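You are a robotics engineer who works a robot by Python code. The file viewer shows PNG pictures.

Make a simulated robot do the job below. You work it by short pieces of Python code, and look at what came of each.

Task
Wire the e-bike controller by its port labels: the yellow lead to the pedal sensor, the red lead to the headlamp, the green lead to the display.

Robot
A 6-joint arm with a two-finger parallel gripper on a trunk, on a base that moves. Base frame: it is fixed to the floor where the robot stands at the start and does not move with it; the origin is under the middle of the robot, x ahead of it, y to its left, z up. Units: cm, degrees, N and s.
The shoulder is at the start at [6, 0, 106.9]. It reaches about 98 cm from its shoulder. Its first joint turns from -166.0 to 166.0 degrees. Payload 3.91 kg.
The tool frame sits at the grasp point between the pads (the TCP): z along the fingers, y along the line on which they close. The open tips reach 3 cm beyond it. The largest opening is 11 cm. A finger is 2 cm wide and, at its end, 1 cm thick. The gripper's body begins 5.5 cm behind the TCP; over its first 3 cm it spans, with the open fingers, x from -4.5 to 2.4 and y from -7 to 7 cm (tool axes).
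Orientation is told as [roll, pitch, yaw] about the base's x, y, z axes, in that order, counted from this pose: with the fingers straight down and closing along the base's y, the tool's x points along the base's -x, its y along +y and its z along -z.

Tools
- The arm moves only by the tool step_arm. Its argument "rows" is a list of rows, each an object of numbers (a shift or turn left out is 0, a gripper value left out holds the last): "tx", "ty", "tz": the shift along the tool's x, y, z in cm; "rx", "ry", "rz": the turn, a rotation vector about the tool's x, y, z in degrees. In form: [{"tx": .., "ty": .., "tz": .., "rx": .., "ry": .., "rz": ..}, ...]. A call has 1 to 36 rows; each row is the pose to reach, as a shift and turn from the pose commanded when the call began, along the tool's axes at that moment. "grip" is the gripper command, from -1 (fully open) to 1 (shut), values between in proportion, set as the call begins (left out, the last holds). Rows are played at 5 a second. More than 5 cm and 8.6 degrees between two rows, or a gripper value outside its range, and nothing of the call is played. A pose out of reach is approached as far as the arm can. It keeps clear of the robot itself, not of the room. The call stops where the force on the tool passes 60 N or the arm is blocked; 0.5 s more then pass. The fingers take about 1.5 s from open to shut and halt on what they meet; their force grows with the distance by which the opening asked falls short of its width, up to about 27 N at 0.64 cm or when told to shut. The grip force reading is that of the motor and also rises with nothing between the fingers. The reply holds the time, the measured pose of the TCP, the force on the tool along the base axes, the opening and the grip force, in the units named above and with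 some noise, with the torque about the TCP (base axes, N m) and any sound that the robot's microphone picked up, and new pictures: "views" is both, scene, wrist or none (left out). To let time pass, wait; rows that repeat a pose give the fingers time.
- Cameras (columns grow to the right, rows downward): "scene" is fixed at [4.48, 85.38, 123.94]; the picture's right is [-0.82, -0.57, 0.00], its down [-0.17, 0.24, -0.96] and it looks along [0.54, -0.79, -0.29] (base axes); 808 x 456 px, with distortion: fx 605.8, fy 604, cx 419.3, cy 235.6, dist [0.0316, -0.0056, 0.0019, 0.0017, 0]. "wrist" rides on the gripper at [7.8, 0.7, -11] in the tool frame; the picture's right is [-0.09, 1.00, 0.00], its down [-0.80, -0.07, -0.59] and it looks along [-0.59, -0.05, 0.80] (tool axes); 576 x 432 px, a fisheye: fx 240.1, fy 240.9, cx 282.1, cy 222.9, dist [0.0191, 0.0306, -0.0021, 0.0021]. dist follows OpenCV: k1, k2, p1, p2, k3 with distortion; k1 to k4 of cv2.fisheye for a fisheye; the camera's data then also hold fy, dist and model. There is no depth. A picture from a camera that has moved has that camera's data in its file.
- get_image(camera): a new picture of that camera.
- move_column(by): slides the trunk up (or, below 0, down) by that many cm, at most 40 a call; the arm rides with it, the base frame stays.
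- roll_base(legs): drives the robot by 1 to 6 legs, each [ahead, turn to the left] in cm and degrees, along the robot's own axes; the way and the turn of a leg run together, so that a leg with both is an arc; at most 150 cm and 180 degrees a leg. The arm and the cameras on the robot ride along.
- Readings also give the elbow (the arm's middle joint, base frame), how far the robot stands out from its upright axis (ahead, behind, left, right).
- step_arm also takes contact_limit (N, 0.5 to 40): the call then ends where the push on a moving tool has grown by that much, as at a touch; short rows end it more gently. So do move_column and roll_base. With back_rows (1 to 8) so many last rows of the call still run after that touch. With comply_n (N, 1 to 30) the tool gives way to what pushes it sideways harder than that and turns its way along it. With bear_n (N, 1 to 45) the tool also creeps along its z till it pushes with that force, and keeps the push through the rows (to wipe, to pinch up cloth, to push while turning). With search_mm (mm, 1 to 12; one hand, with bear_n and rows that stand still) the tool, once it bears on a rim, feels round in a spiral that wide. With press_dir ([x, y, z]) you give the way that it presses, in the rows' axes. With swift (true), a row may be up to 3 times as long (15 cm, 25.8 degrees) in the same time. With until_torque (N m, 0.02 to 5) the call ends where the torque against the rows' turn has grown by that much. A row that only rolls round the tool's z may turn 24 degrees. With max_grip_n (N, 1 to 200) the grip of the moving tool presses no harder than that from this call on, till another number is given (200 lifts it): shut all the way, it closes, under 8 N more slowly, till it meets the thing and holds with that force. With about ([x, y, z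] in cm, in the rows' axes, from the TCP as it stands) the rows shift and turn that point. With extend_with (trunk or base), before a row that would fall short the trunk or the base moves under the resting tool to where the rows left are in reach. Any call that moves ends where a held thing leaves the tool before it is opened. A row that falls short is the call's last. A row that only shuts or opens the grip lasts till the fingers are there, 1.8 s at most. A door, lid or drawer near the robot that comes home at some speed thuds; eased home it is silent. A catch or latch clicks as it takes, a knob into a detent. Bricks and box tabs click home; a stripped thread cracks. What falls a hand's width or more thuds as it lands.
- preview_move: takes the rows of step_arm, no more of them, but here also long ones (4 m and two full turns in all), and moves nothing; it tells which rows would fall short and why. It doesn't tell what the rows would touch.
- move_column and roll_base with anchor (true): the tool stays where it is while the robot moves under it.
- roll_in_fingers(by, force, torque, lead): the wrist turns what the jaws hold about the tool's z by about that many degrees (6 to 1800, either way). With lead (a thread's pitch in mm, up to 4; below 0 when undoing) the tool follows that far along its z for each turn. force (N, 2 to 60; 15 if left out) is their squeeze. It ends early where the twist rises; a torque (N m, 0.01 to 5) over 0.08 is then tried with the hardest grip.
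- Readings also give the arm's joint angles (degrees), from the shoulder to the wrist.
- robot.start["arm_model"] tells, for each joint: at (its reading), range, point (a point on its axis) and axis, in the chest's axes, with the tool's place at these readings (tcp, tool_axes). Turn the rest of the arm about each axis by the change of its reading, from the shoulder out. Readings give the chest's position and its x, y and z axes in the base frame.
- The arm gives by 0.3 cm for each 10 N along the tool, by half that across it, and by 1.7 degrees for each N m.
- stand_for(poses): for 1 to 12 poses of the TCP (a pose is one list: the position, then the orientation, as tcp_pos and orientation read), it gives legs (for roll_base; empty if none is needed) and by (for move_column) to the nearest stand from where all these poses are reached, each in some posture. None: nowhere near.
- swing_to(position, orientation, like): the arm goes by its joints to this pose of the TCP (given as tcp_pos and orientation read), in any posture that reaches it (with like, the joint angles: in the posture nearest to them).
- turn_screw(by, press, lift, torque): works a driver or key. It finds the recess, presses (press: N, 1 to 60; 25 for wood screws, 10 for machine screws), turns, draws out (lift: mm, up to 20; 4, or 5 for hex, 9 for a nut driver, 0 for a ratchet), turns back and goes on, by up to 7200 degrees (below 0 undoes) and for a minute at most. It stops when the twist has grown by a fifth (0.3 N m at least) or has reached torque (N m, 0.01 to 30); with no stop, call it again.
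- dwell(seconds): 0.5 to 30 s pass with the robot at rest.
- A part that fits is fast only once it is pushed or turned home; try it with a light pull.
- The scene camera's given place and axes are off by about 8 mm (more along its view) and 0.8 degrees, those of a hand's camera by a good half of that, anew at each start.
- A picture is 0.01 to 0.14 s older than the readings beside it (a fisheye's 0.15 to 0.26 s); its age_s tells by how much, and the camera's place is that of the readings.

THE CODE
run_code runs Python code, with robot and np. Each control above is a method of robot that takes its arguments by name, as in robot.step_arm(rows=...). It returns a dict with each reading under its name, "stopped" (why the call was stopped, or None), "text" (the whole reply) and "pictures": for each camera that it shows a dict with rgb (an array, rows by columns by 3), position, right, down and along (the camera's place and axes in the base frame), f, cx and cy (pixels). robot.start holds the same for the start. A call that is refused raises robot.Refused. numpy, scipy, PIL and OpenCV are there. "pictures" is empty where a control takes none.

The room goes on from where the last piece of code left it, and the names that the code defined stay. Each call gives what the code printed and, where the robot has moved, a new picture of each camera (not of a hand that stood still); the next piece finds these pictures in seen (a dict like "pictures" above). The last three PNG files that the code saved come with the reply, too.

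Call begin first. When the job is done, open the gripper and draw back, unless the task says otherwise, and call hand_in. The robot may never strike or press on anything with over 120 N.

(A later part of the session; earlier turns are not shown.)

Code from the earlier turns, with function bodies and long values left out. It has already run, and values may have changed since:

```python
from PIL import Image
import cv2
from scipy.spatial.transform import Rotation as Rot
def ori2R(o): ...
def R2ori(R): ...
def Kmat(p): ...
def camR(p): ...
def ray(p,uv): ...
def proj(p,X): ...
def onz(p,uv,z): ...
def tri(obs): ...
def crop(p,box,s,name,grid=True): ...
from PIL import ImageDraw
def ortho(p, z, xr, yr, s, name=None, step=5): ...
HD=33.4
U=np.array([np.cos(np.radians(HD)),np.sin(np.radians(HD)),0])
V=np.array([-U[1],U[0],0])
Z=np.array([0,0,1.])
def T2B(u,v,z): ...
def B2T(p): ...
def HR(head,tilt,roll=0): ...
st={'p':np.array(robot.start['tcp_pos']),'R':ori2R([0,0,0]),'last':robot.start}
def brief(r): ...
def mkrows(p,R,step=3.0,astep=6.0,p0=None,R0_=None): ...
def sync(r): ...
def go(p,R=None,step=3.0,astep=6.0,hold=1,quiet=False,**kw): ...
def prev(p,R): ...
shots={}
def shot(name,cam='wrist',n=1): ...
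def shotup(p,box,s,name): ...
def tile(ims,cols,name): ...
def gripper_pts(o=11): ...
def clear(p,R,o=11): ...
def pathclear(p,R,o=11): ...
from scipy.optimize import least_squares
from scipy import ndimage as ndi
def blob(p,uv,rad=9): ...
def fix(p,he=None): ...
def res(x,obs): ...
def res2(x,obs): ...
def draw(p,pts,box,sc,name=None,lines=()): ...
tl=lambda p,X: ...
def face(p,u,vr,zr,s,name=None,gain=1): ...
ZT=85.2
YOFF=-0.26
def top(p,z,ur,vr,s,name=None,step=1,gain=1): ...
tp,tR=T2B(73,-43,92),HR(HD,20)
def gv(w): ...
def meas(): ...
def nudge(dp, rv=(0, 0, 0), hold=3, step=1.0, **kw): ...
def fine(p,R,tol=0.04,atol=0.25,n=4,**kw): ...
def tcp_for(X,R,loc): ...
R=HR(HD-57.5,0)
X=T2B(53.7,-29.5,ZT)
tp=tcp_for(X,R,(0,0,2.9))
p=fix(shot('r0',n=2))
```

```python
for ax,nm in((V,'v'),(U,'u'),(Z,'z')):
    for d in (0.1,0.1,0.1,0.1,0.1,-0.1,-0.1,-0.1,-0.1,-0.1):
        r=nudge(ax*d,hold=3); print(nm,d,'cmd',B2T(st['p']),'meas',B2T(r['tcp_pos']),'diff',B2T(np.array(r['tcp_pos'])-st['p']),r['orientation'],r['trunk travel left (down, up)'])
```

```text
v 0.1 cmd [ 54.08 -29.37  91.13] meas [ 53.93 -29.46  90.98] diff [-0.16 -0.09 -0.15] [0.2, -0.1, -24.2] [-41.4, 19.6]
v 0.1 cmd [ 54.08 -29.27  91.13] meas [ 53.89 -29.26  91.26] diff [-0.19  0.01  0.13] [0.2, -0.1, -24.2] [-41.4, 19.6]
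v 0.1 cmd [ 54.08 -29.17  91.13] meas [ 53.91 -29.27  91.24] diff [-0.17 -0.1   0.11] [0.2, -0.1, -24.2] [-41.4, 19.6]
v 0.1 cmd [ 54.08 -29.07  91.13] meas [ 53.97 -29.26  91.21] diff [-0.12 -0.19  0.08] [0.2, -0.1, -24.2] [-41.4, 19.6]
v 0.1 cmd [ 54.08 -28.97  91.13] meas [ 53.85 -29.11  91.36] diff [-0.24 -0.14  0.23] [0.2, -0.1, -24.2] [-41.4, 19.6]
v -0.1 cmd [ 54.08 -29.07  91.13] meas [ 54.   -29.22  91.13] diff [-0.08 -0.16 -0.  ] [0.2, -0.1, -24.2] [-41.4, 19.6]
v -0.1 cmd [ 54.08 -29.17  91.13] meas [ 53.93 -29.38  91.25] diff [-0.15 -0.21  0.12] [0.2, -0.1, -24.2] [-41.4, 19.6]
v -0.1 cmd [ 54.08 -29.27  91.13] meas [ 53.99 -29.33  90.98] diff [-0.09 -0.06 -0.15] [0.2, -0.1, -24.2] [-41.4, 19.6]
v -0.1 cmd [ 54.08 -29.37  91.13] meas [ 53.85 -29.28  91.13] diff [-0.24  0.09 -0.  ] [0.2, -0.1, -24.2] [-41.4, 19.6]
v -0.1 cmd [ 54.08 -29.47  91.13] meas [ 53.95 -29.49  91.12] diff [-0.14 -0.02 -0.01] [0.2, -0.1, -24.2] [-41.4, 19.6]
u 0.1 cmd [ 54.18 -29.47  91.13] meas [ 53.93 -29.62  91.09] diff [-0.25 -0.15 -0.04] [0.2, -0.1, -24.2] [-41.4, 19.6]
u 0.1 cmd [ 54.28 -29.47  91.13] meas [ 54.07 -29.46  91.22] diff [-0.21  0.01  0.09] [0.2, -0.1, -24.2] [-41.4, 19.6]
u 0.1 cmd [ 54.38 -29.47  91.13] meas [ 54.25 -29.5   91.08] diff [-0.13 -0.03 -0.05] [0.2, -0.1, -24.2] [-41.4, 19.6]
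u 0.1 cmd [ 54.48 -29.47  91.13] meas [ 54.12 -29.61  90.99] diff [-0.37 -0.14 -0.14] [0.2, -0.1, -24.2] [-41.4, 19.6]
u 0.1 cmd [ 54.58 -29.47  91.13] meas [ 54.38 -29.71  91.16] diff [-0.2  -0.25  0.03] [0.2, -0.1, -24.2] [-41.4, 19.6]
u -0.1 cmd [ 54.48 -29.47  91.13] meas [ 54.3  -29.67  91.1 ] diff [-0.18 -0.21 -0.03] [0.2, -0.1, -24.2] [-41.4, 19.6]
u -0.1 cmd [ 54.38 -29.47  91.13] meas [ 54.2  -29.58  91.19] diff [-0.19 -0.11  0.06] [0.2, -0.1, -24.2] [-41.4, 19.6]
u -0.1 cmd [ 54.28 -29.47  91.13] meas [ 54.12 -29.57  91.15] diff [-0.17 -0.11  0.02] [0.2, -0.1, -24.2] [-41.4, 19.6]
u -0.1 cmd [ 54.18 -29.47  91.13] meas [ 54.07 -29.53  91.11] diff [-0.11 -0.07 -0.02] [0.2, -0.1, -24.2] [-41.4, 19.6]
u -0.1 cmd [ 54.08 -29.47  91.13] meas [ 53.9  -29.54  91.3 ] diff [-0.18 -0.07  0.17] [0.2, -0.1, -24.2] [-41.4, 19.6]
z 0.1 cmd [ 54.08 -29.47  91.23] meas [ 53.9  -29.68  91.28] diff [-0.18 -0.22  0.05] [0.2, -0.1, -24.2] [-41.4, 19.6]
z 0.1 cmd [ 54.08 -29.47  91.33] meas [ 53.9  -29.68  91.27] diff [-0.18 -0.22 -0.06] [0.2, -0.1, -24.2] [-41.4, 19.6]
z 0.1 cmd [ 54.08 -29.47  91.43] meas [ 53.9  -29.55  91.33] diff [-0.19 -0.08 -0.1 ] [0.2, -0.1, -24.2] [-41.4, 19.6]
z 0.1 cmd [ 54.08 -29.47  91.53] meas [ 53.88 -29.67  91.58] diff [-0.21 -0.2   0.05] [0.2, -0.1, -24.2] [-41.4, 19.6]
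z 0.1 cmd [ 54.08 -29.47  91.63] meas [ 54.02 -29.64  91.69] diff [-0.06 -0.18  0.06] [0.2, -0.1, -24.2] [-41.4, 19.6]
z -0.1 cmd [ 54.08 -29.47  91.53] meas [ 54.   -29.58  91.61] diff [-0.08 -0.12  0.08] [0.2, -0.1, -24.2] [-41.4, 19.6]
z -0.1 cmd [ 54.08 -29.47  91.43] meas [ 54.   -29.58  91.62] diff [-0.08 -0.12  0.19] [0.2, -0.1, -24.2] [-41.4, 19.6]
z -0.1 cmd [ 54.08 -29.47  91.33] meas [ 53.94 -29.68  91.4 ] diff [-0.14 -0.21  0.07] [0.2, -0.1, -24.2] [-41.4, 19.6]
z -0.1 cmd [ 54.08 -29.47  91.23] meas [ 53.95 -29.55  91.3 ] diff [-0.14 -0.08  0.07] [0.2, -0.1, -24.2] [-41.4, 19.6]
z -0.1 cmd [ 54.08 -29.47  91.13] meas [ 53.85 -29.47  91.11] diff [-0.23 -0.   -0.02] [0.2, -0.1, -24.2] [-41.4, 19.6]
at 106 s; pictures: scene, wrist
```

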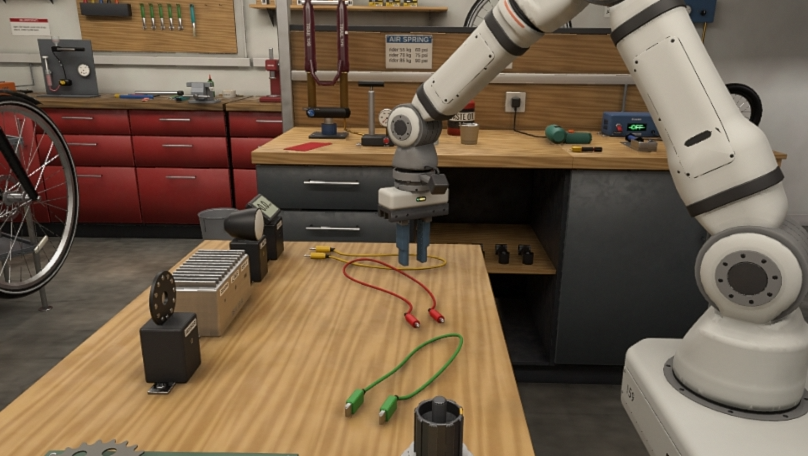

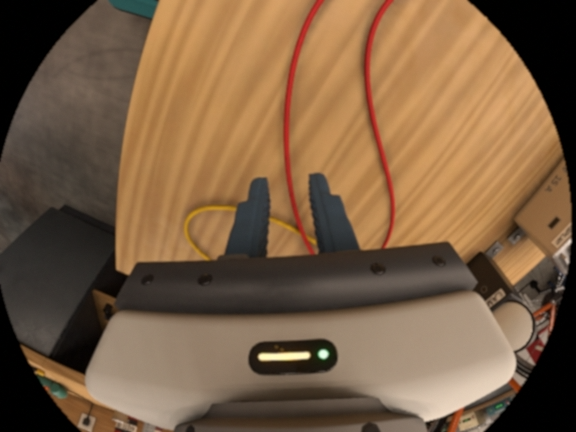

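```python
def toparr(p,z,ur,vr,s):
    us=np.arange(ur[1],ur[0],-1/s); vs=np.arange(vr[1],vr[0],-1/s)
    Ug,Vg=np.meshgrid(us,vs,indexing='ij')
    uv=proj(p,Ug[...,None]*U+Vg[...,None]*V+z*Z).astype(np.float32)
    return cv2.remap(p['rgb'].astype(np.float32).mean(2),uv[...,0],uv[...,1],cv2.INTER_CUBIC)
ref=fix(shot('t0',n=2)); A=toparr(ref,ZT+.1,(49,58),(-27,-17),20); m0=meas()[0]; c0=st['p'].copy()
for i,d in enumerate((0,0,0,0.1,-0.1,0.1,-0.1,0)):
    r=nudge(V*d,hold=4); q=fix(shot('t1',n=2)); q2=dict(ref); q2['rgb']=q['rgb']
    Bm=toparr(q2,ZT+.1,(49,58),(-27,-17),20)
    Wm=np.eye(2,3,dtype=np.float32)
    cc,Wm=cv2.findTransformECC(A/A.mean(),Bm/Bm.mean(),Wm,cv2.MOTION_AFFINE,(3,100,1e-6),None,5)
    sh=(Wm@[100,90,1]-[100,90])/20
    print('cmd',B2T(st['p']-c0),'meas',B2T(meas()[0]-m0),'img du,dv',sh[::-1],'dz',round((1/np.sqrt(np.linalg.det(Wm[:,:2]))-1)*17,2))
```

```text
cmd [0. 0. 0.] meas [ 0.   -0.01  0.  ] img du,dv [ 0.01 -0.01] dz 0.02
cmd [0. 0. 0.] meas [ 0.   -0.01  0.  ] img du,dv [ 0.01 -0.01] dz 0.03
cmd [0. 0. 0.] meas [ 0.   -0.01  0.  ] img du,dv [ 0.01 -0.01] dz 0.03
cmd [0.  0.1 0. ] meas [ 0.   -0.01  0.  ] img du,dv [ 0.01 -0.01] dz 0.03
cmd [0. 0. 0.] meas [ 0.   -0.01  0.  ] img du,dv [ 0.01 -0.01] dz 0.02
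cmd [0.  0.1 0. ] meas [ 0.02  0.1  -0.16] img du,dv [0.12 0.08] dz 0.01
cmd [0. 0. 0.] meas [ 0.14 -0.09 -0.09] img du,dv [0.12 0.  ] dz 0.1
cmd [0. 0. 0.] meas [ 0.14 -0.09 -0.09] img du,dv [0.12 0.01] dz 0.09
at 115 s; pictures: scene, wrist
```

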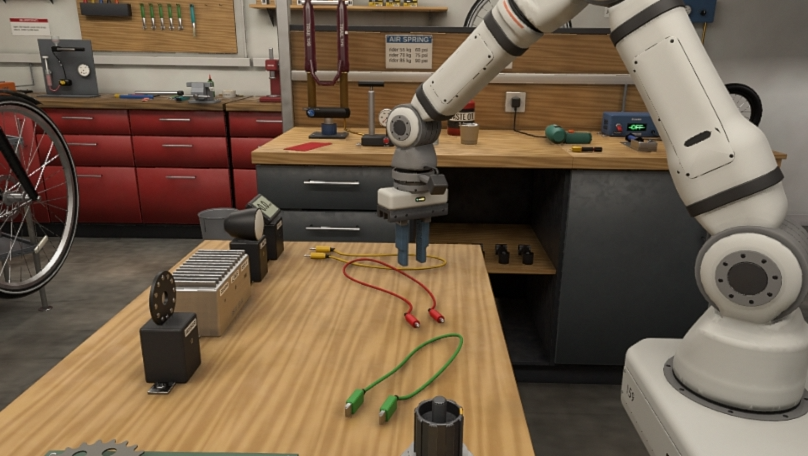

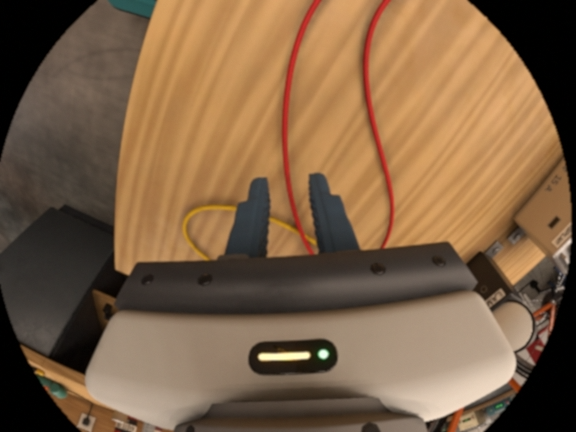

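```python
ref=fix(shot('t0',n=2)); m0=meas()[0]; c0=st['p'].copy()
us,vs=np.meshgrid(np.arange(44,62,.12),np.arange(-27,-12,.12),indexing='ij')
PT=(us[...,None]*U+vs[...,None]*V+(ZT+.1)*Z).reshape(-1,3)
uv0=proj(ref,PT); ok=(uv0[:,1]>8)&(uv0[:,1]<160)&(np.hypot(uv0[:,0]-288,uv0[:,1]-216)<270); PT=PT[ok]; uv0=uv0[ok]
def gray(p): g=ndi.gaussian_filter(p['rgb'].astype(float)[...,1],1.2); return g/g[20:160,200:400].mean()
g0=ndi.map_coordinates(gray(ref),uv0[:,::-1].T,order=1)
def est(q):
    g=gray(q)
    def f(x):
        p=dict(ref); p['position']=ref['position']+T2B(*x)
        return ndi.map_coordinates(g,proj(p,PT)[:,::-1].T,order=1)-g0
    return least_squares(f,np.zeros(3),diff_step=None,x_scale=.1).x
rng=np.random.default_rng(0); D=[]
for i in range(14):
    d=rng.uniform(-.25,.25,3)
    r=go(c0+d,hold=4,quiet=True); e=est(fix(shot('t1',n=1)))
    D.append(np.r_[B2T(d),B2T(meas()[0]-m0),e]); print(D[-1])
D=np.array(D); print('img-cmd sd',(D[:,6:]-D[:,:3]).std(0).round(3).tolist(),'img-meas sd',(D[:,6:]-D[:,3:6]).std(0).round(3).tolist())
```

```text
[-0.01 -0.13 -0.23 -0.16  0.02 -0.05  0.01 -0.1  -0.12]
[-0.12  0.26  0.21 -0.17  0.25  0.27 -0.13  0.29  0.22]
[ 0.11  0.07  0.02 -0.02  0.13  0.09 -0.01  0.08  0.09]
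[ 0.27  0.01 -0.25  0.28  0.07 -0.06  0.22  0.07 -0.15]
[ 0.02 -0.29  0.11  0.01 -0.19  0.22 -0.02 -0.23  0.16]
[-0.04  0.24  0.02 -0.11  0.4   0.13 -0.01  0.27  0.12]
[-0.1   0.02 -0.24 -0.02  0.11  0.01 -0.1   0.05 -0.11]
[-0.11  0.17  0.07 -0.08  0.24  0.36 -0.09  0.17  0.11]
[ 0.02 -0.08  0.25  0.06 -0.02  0.47  0.09 -0.1   0.38]
[ 0.25 -0.05  0.08  0.36 -0.13  0.23  0.31 -0.08  0.24]
[ 0.05 -0.1  -0.18  0.08 -0.12  0.06  0.08 -0.08 -0.05]
[ 0.1  -0.05 -0.09  0.03 -0.09  0.09  0.1  -0.08  0.03]
[ 0.1   0.17  0.22 -0.02  0.23  0.36  0.01  0.15  0.25]
[-0.04  0.07 -0.09 -0.04  0.05 -0.05 -0.07  0.04 -0.04]
img-cmd sd [0.052, 0.031, 0.046] img-meas sd [0.063, 0.057, 0.067]
at 130 s; pictures: scene, wrist
```

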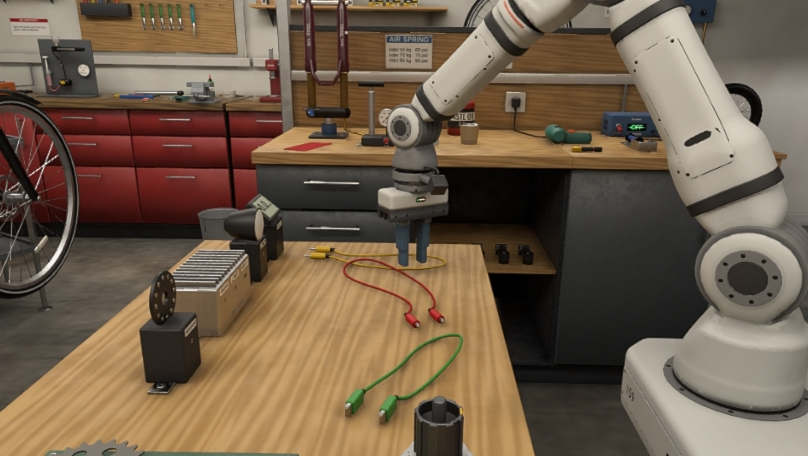

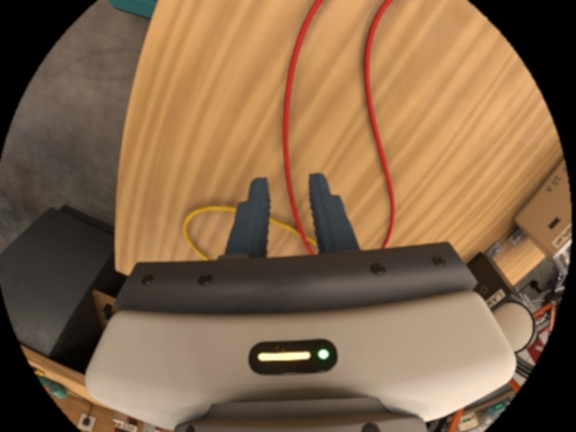

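```python
def touchdown(maxd=1.2,lim=2.5,back=0.08):
    p0=st['p'].copy(); Rc=st['R'].copy()
    r=go(p0-maxd*Z,step=0.1,hold=0,contact_limit=lim,quiet=True)
    if r['stopped']:
        st['R']=Rc; st['p'][:2]=p0[:2]
        r=nudge(back*Z,hold=2)
    print('touchdown z',r['tcp_pos'][2],'F',B2T(r.get('mean force',r['wrist_force'])))
    return r
r=go(c0-2.3*Z,hold=1,quiet=True)
touchdown()
r=go(st['p'],grip=1,hold=6,max_grip_n=8)
r=nudge(3*Z,hold=2); brief(r)
```

```text
t 133.5 stop: stopped in row 10: the force on the tool changed by as much as was asked; the commanded pose now lies on the row's line, as far along as the tool got | tcpT [ 53.94 -29.61  87.99] ori [0.2, -0.1, -24.2] | F(T) [ 0.42 -0.28  0.5 ] M [-0.02, 0.03, -0.03] open 2.49 gf 0.1 | j [34.2, 28.0, 0.0, 108.0, 0.2, 43.8, 23.5]
    joints allow a turn about the tool's z of [150.0, -190.0]
    stopped in row 10 the force on the tool changed by as much as was asked; the commanded pose now lies on the row's line, as far along as the tool got
   err [-0.15 -0.14  0.36] [ 0.   0.  -0.3]
touchdown z 88.05 F [0.01 0.07 0.27]
t 137.1 stop: None | tcpT [ 54.05 -29.57  88.07] ori [0.2, 0.0, -24.2] | F(T) [-0.36 -0.72  1.  ] M [0.03, 0.01, 0.02] open 0.37 gf 9.3 | j [34.2, 27.9, 0.0, 107.8, 0.1, 44.0, 23.5]
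    mean force [-0.15, -0.06, 0.31]
    joints allow a turn about the tool's z of [150.0, -190.0]
   err [-0.03 -0.1   0.  ] [ 0.04  0.09 -0.3 ]
t 138.4 stop: None | tcpT [ 54.04 -29.58  91.1 ] ori [0.2, -0.1, -24.2] | F(T) [-0.14 -0.03 -0.7 ] M [-0.01, 0.02, 0.03] open 0.37 gf 9.7 | j [34.2, 25.2, 0.0, 106.5, 0.1, 48.0, 23.5]
    mean force [-0.3, 0.0, 0.52]
    joints allow a turn about the tool's z of [150.0, -190.0]
at 138 s; pictures: scene, wrist
```

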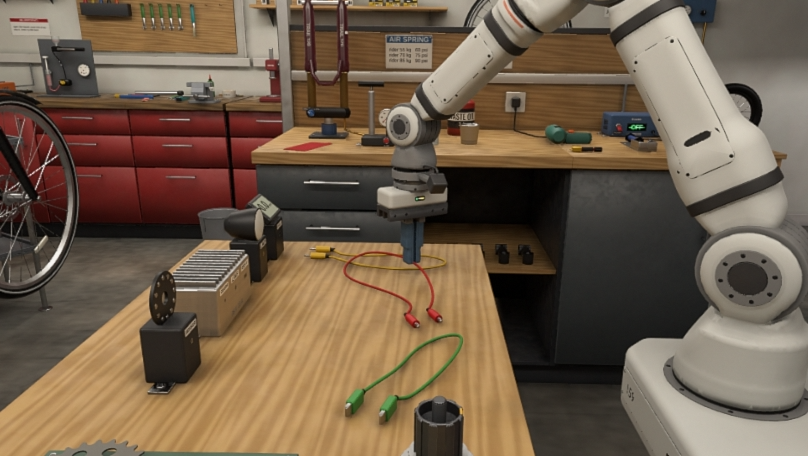

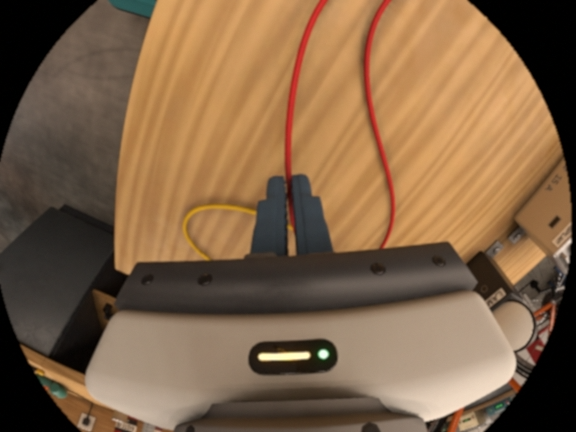

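```python
r=go(T2B(48.5,-23,91.1),HR(HD-57.5,0),step=0.7,hold=3)
S=shot('S','scene',n=2); crop(S,(280,220,500,350),5,'a.png')
```

```text
t 141.7 stop: None | tcpT [ 48.29 -23.21  91.03] ori [0.2, 0.0, -24.2] | F(T) [-0.11 -0.17  0.6 ] M [0.02, 0.02, 0.02] open 0.37 gf 9.6 | j [31.3, 15.9, 0.0, 121.7, 0.1, 42.2, 26.4]
    mean force [0.24, -0.46, 0.38]
    joints allow a turn about the tool's z of [140.0, -200.0]
   err [-0.21 -0.21 -0.07] [ 0.18 -0.08 -0.1 ]
at 142 s; pictures: scene, wrist, a.png
```

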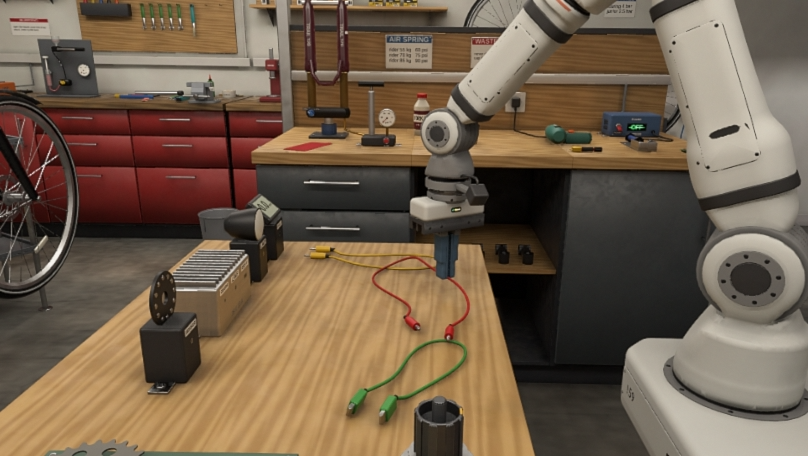

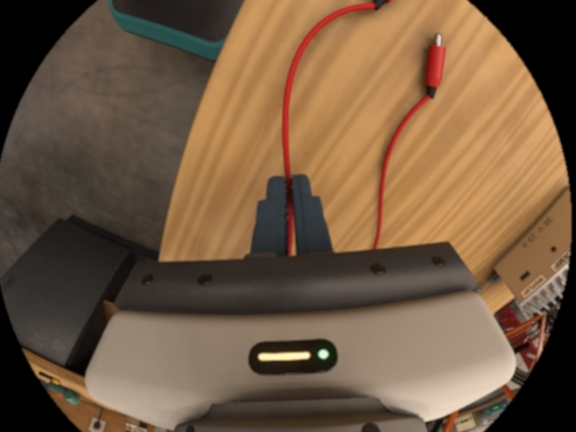

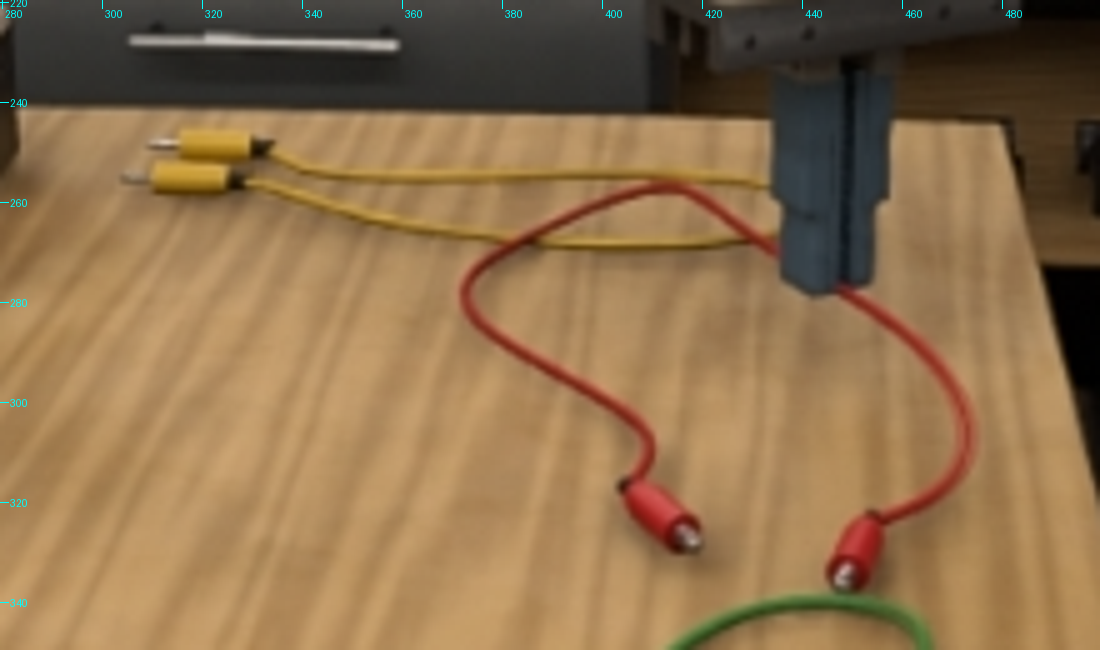

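```python
r=nudge(-2.6*Z,hold=2,step=0.5)
r=go(st['p'],grip=gv(2.0),hold=4,quiet=True)
r=nudge(6*Z,hold=0)
def overview(name='a.png',v=-20):
    r=go(T2B(58,v,106),HR(HD,0),hold=4,grip=-1,quiet=True)
    p=fix(shot('o',n=3)); top(p,ZT+.2,(38,86),(-54,20),16,name,5); return p
p=overview()
S=shot('S','scene',n=4); crop(S,(320,320,480,440),7,'b.png')
```

```text
at 152 s; pictures: scene, wrist, a.png, b.png
```

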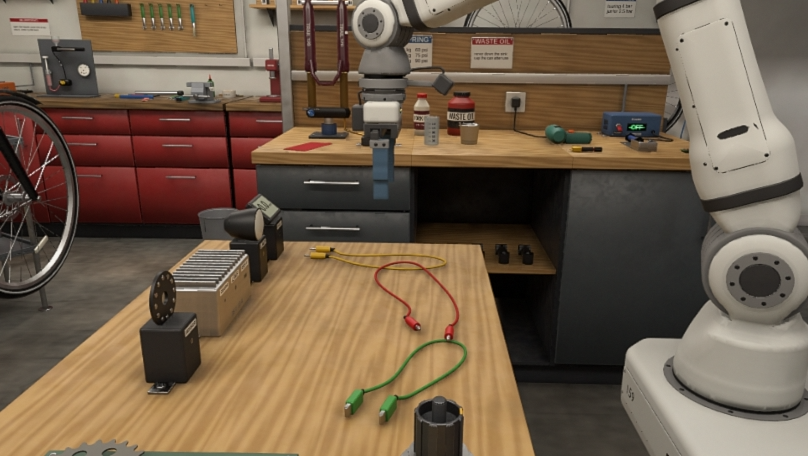

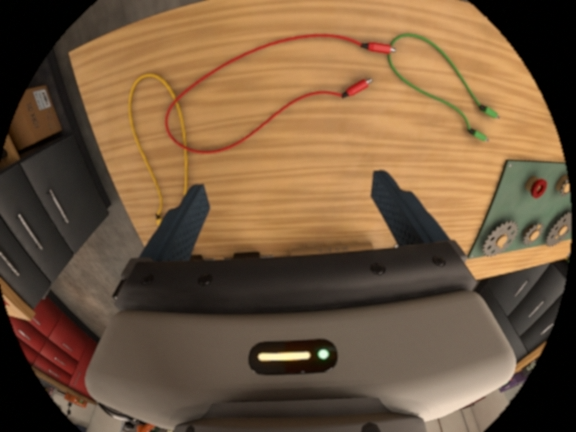

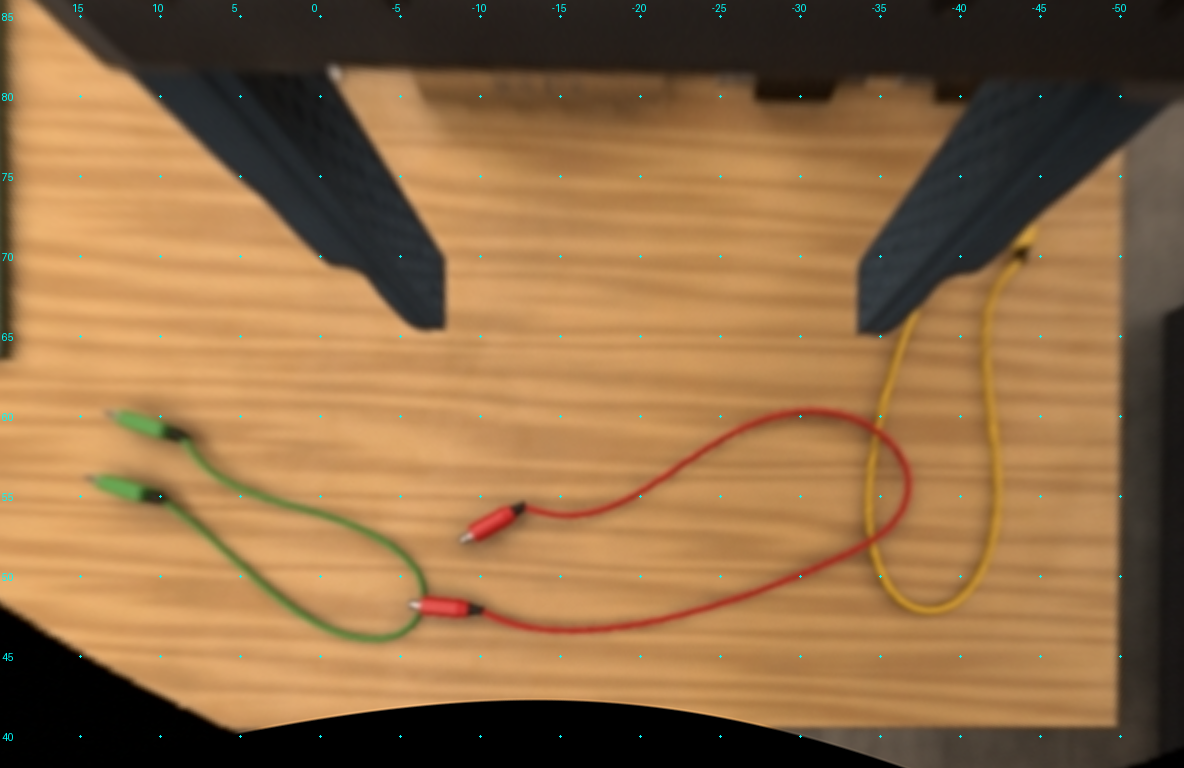

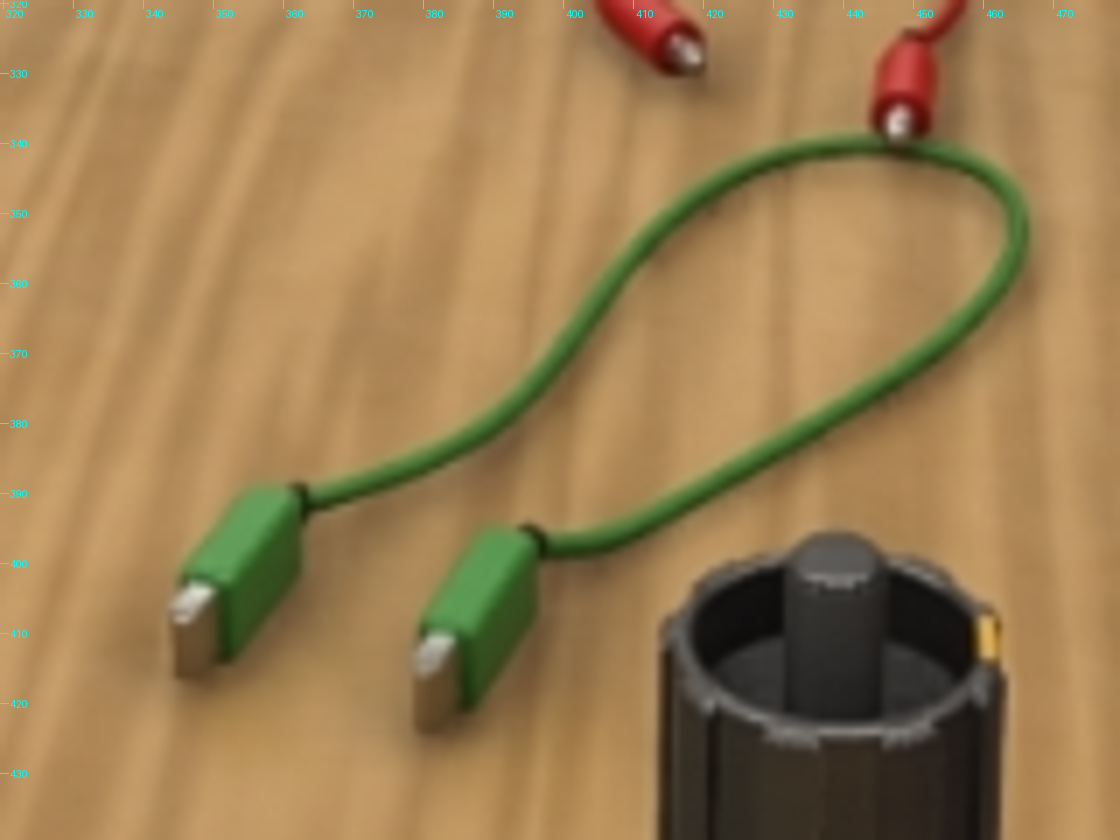

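```python
TIPZ=2.85; TILT=25
def hdir(h): return np.cos(np.radians(h))*U+np.sin(np.radians(h))*V
def grasp_pose(front_uv,head,back=2.35,tilt=TILT):
    # front_uv: centre of the body's front face; the lowest finger corner goes 'back' behind it
    R=HR(HD+head,tilt); X=T2B(front_uv[0],front_uv[1],ZT)-back*hdir(head)
    return tcp_for(X,R,(1,0,TIPZ)),R
def settle(p,R,**kw):
    # go there, then remove the slow offset between command and reading
    r=go(p+st.get('off',0),R,hold=3,quiet=True,**kw); return r
tp,tR=grasp_pose((73.5,-39.5),-2.8)
print(B2T(tp),clear(tp,tR,2.6),pathclear(tp+4*Z,tR))
r=go(tp+8*Z-3*U,tR,hold=0,grip=gv(2.6),quiet=True)
r=go(tp+2.2*Z,tR,hold=4)
p=fix(shot('ya',n=3)); top(p,ZT+.6,(67,77),(-46,-35),70,'a.png')
```

```text
[ 70.87 -39.11  88.21] (-0.14, 6.32) [3.86 6.14]
t 156.2 stop: None | tcpT [ 70.85 -39.26  90.37] ori [0.4, -25.0, 30.5] | F(T) [-0.    0.72 -0.3 ] M [0.01, 0.0, -0.02] open 5.07 gf 0.1 | j [37.1, 42.1, 0.0, 81.1, 23.0, 38.0, -50.0]
    mean force [0.14, -0.12, -0.15]
    joints allow a turn about the tool's z of [220.0, -120.0]
   err [-0.02 -0.15 -0.04] [0.31 0.18 0.07]
at 157 s; pictures: scene, wrist, a.png
```

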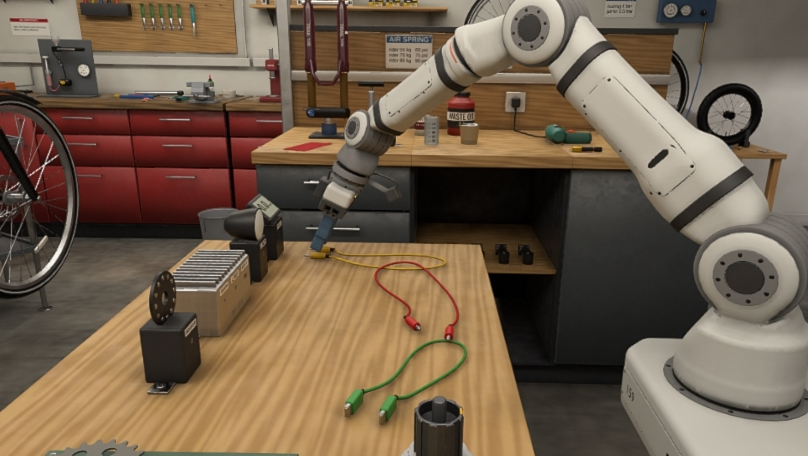

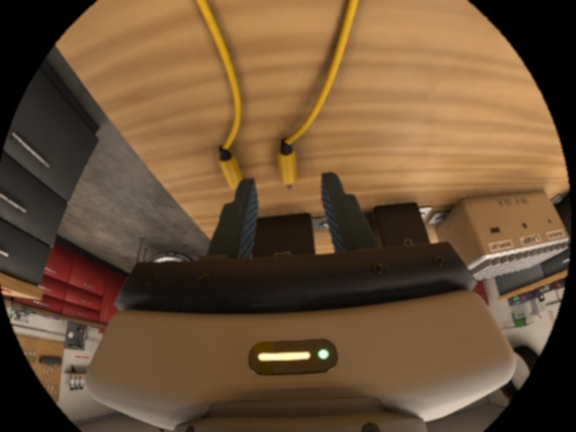

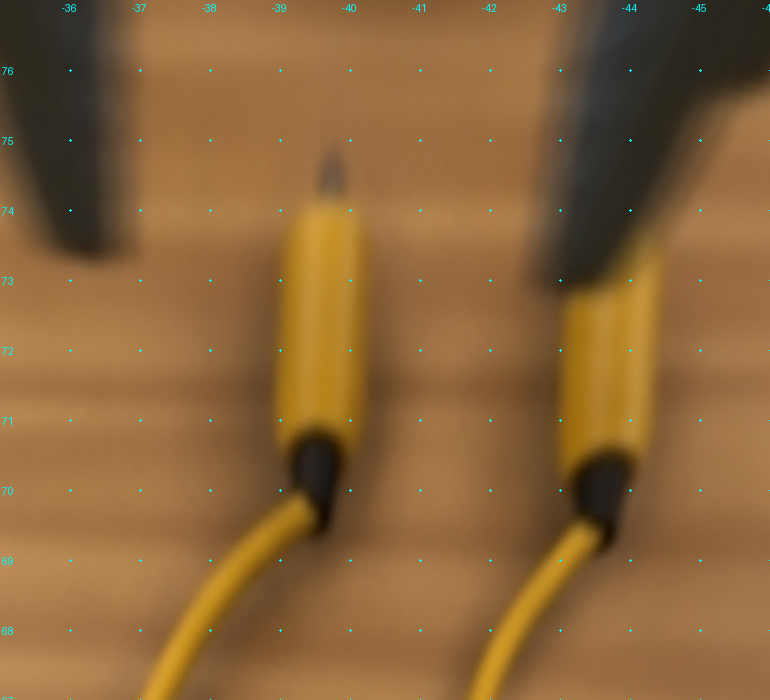

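```python
r=go(st['p'],grip=gv(2.6),max_grip_n=200,hold=4,quiet=True); print(r['opening'])
r=go(tp+0.6*Z-0.05*U,tR,hold=1,step=0.6,quiet=True)
touchdown()
p=fix(shot('ya0',n=3)); i1=crop(p,(240,130,340,240),6,None)
r=go(st['p'],grip=gv(1.5),hold=3,quiet=True)
r=go(st['p'],grip=1,hold=5)
p=fix(shot('ya1',n=3)); i2=crop(p,(240,130,340,240),6,None)
r=nudge(3*Z,hold=3); brief(r)
p=fix(shot('ya2',n=3)); i3=crop(p,(240,130,340,240),6,None)
tile([i1,i2,i3],3,'a.png')
S=shot('S','scene',n=4); crop(S,(280,200,380,280),10,'b.png')
```

```text
2.61
t 162.7 stop: stopped in row 12: the force on the tool changed by as much as was asked; the commanded pose now lies on the row's line, as far along as the tool got | tcpT [ 70.87 -39.22  88.09] ori [0.2, -25.0, 30.5] | F(T) [-0.19 -0.47  1.5 ] M [0.02, 0.01, 0.03] open 2.58 gf 0.1 | j [37.1, 43.8, 0.0, 81.9, 24.2, 35.8, -51.5]
    joints allow a turn about the tool's z of [220.0, -120.0]
    stopped in row 12 the force on the tool changed by as much as was asked; the commanded pose now lies on the row's line, as far along as the tool got
   err [ 0.06 -0.11  0.48] [ 0.16  0.09 -0.02]
touchdown z 88.19 F [0.08 0.23 0.47]
t 166.6 stop: None | tcpT [ 70.75 -39.24  88.23] ori [0.2, -25.0, 30.5] | F(T) [-0.06 -0.08 -0.5 ] M [0.0, 0.02, -0.03] open 1.11 gf 27.0 | j [37.1, 43.7, 0.0, 81.9, 24.2, 35.8, -51.5]
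    mean force [0.11, -0.09, -0.09]
    joints allow a turn about the tool's z of [220.0, -120.0]
   err [-0.06 -0.13  0.06] [ 0.16  0.09 -0.02]
t 168.1 stop: None | tcpT [ 70.82 -39.26  91.12] ori [0.2, -25.0, 30.5] | F(T) [ 0.39  0.22 -0.7 ] M [0.01, 0.03, -0.01] open 1.11 gf 26.9 | j [37.1, 41.6, 0.0, 80.7, 22.5, 38.9, -49.3]
    mean force [0.13, 0.36, -0.17]
    joints allow a turn about the tool's z of [220.0, -120.0]
at 168 s; pictures: scene, wrist, a.png, b.png
```

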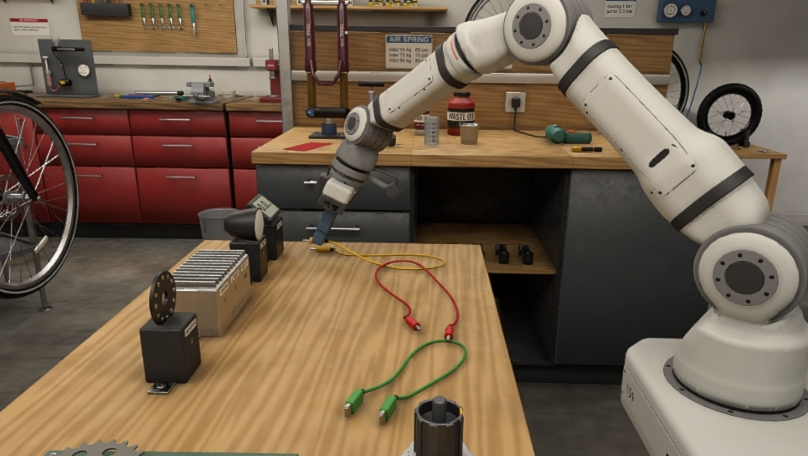

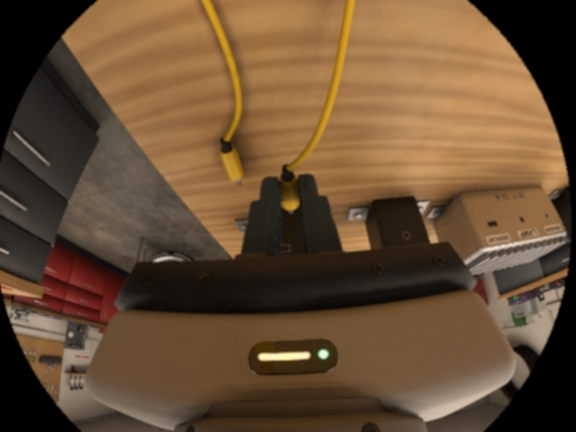

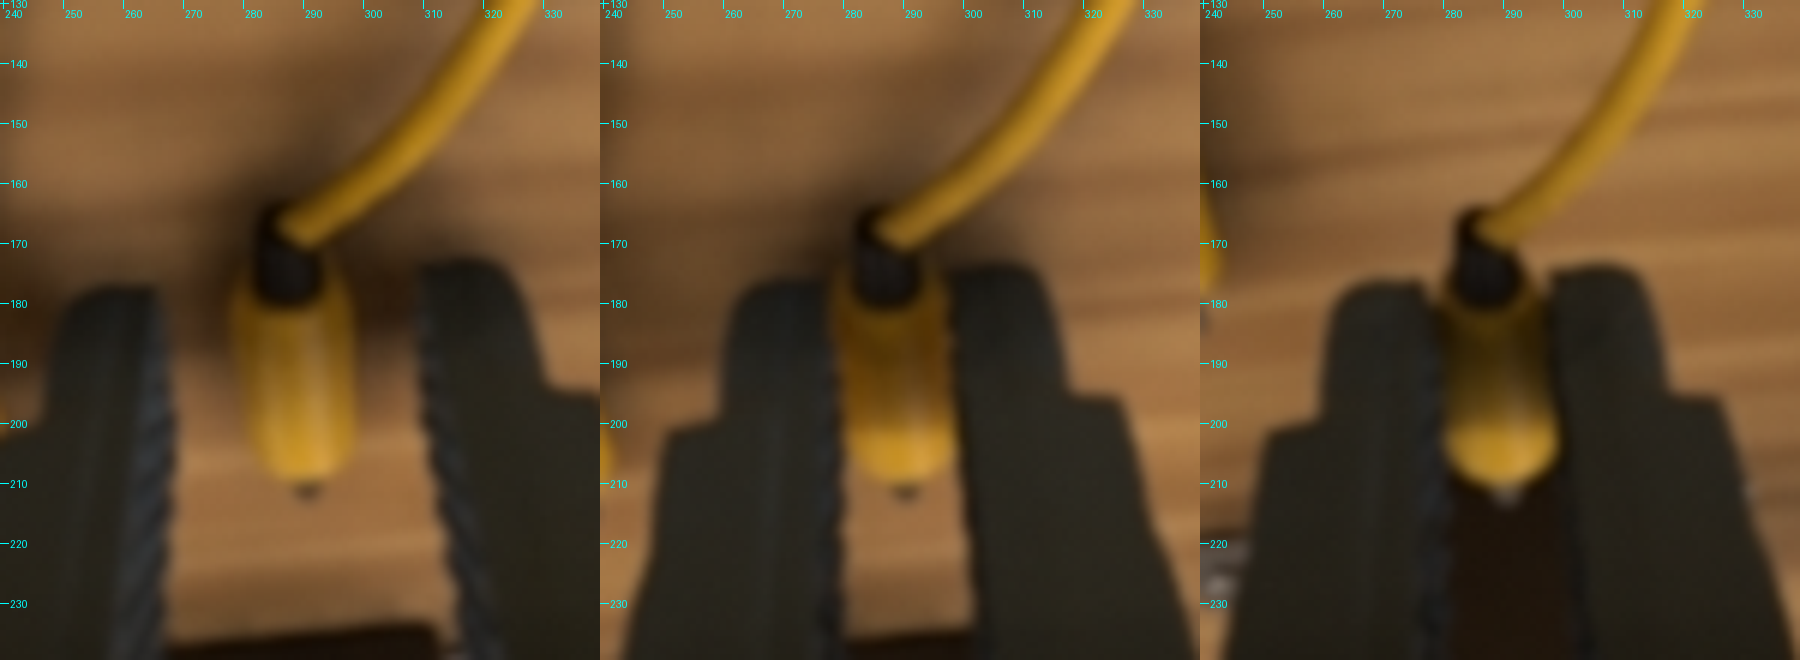

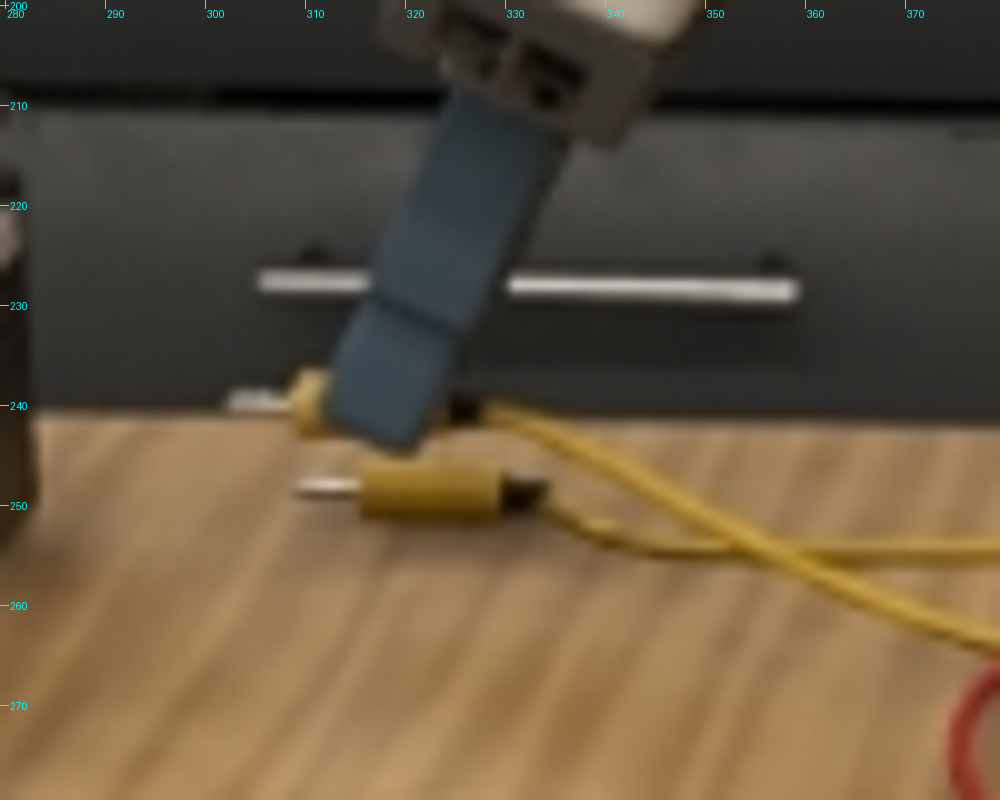

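```python
p=fix(shots['ya1'])
X=onz(p,(290.6,211.3),ZT+.6); tipA=p['R'].T@(X-p['tcp']); print(B2T(X),tipA)
ims=[]
for k in range(2):
    r=nudge(7*Z,hold=2,step=0.8)
    S=shot('S','scene'); ims.append(crop(S,(230,130,500,350),3,None))
tile(ims,2,'a.png'); brief(r)
```

```text
[ 74.3  -39.79  85.8 ] [-2.21 -0.38  3.71]
t 172.7 stop: None | tcpT [ 70.75 -39.24 105.26] ori [0.2, -25.0, 30.5] | F(T) [ 0.09 -0.42 -0.2 ] M [0.0, 0.0, -0.01] open 1.11 gf 26.9 | j [37.1, 34.6, 0.0, 70.4, 17.0, 55.2, -41.3]
    mean force [-0.26, 0.01, -0.44]
    joints allow a turn about the tool's z of [210.0, -130.0]
at 173 s; pictures: scene, wrist, a.png
```

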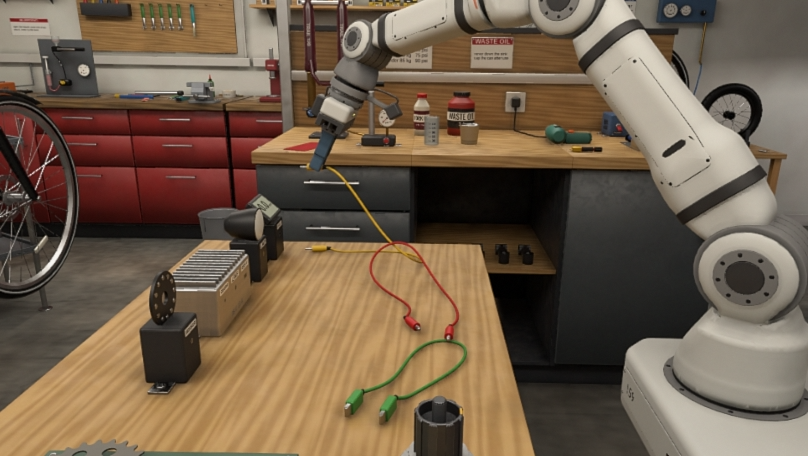

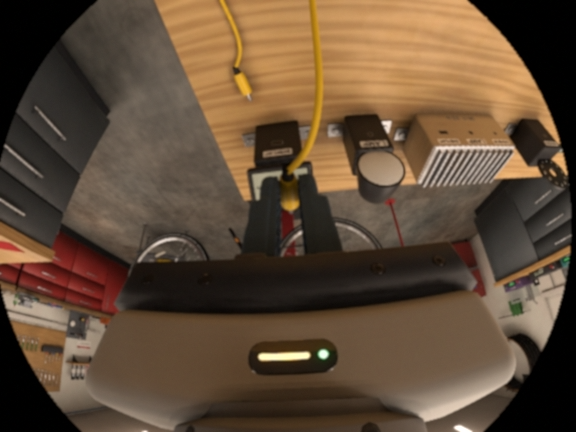

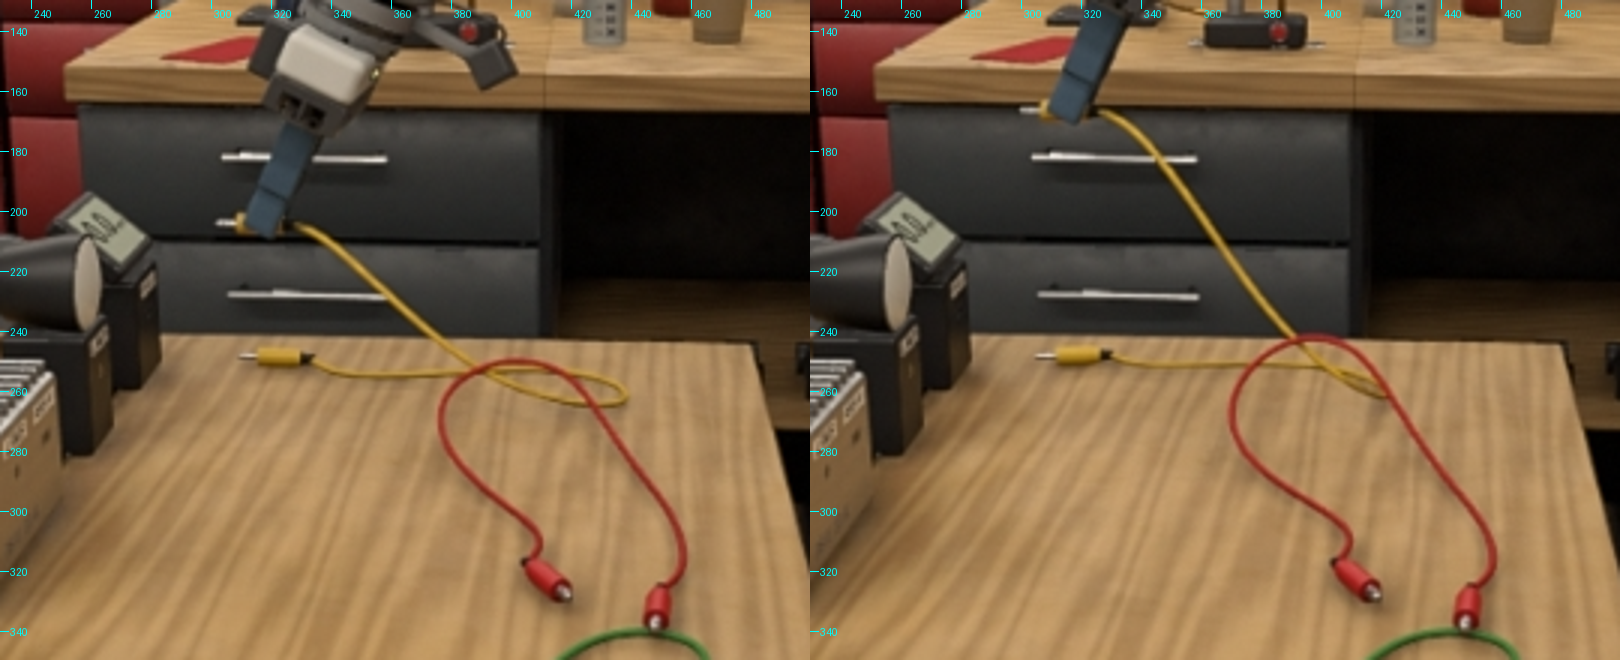

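```python
ims=[]
for d in (T2B(2,-1,6),T2B(2,0,5)):
    r=nudge(d,hold=2,step=0.8)
    S=shot('S','scene'); ims.append(crop(S,(230,110,500,350),3,None))
tile(ims,2,'a.png'); brief(r)
```

```text
t 176.9 stop: None | tcpT [ 74.59 -40.46 116.13] ori [0.3, -25.0, 30.5] | F(T) [ 0.58 -0.02 -0.3 ] M [0.01, -0.01, 0.02] open 1.11 gf 27.1 | j [35.9, 44.1, 0.0, 36.7, 13.7, 78.3, -33.2]
    mean force [-0.41, 0.05, 0.15]
    joints allow a turn about the tool's z of [200.0, -140.0]
at 177 s; pictures: scene, wrist, a.png
```

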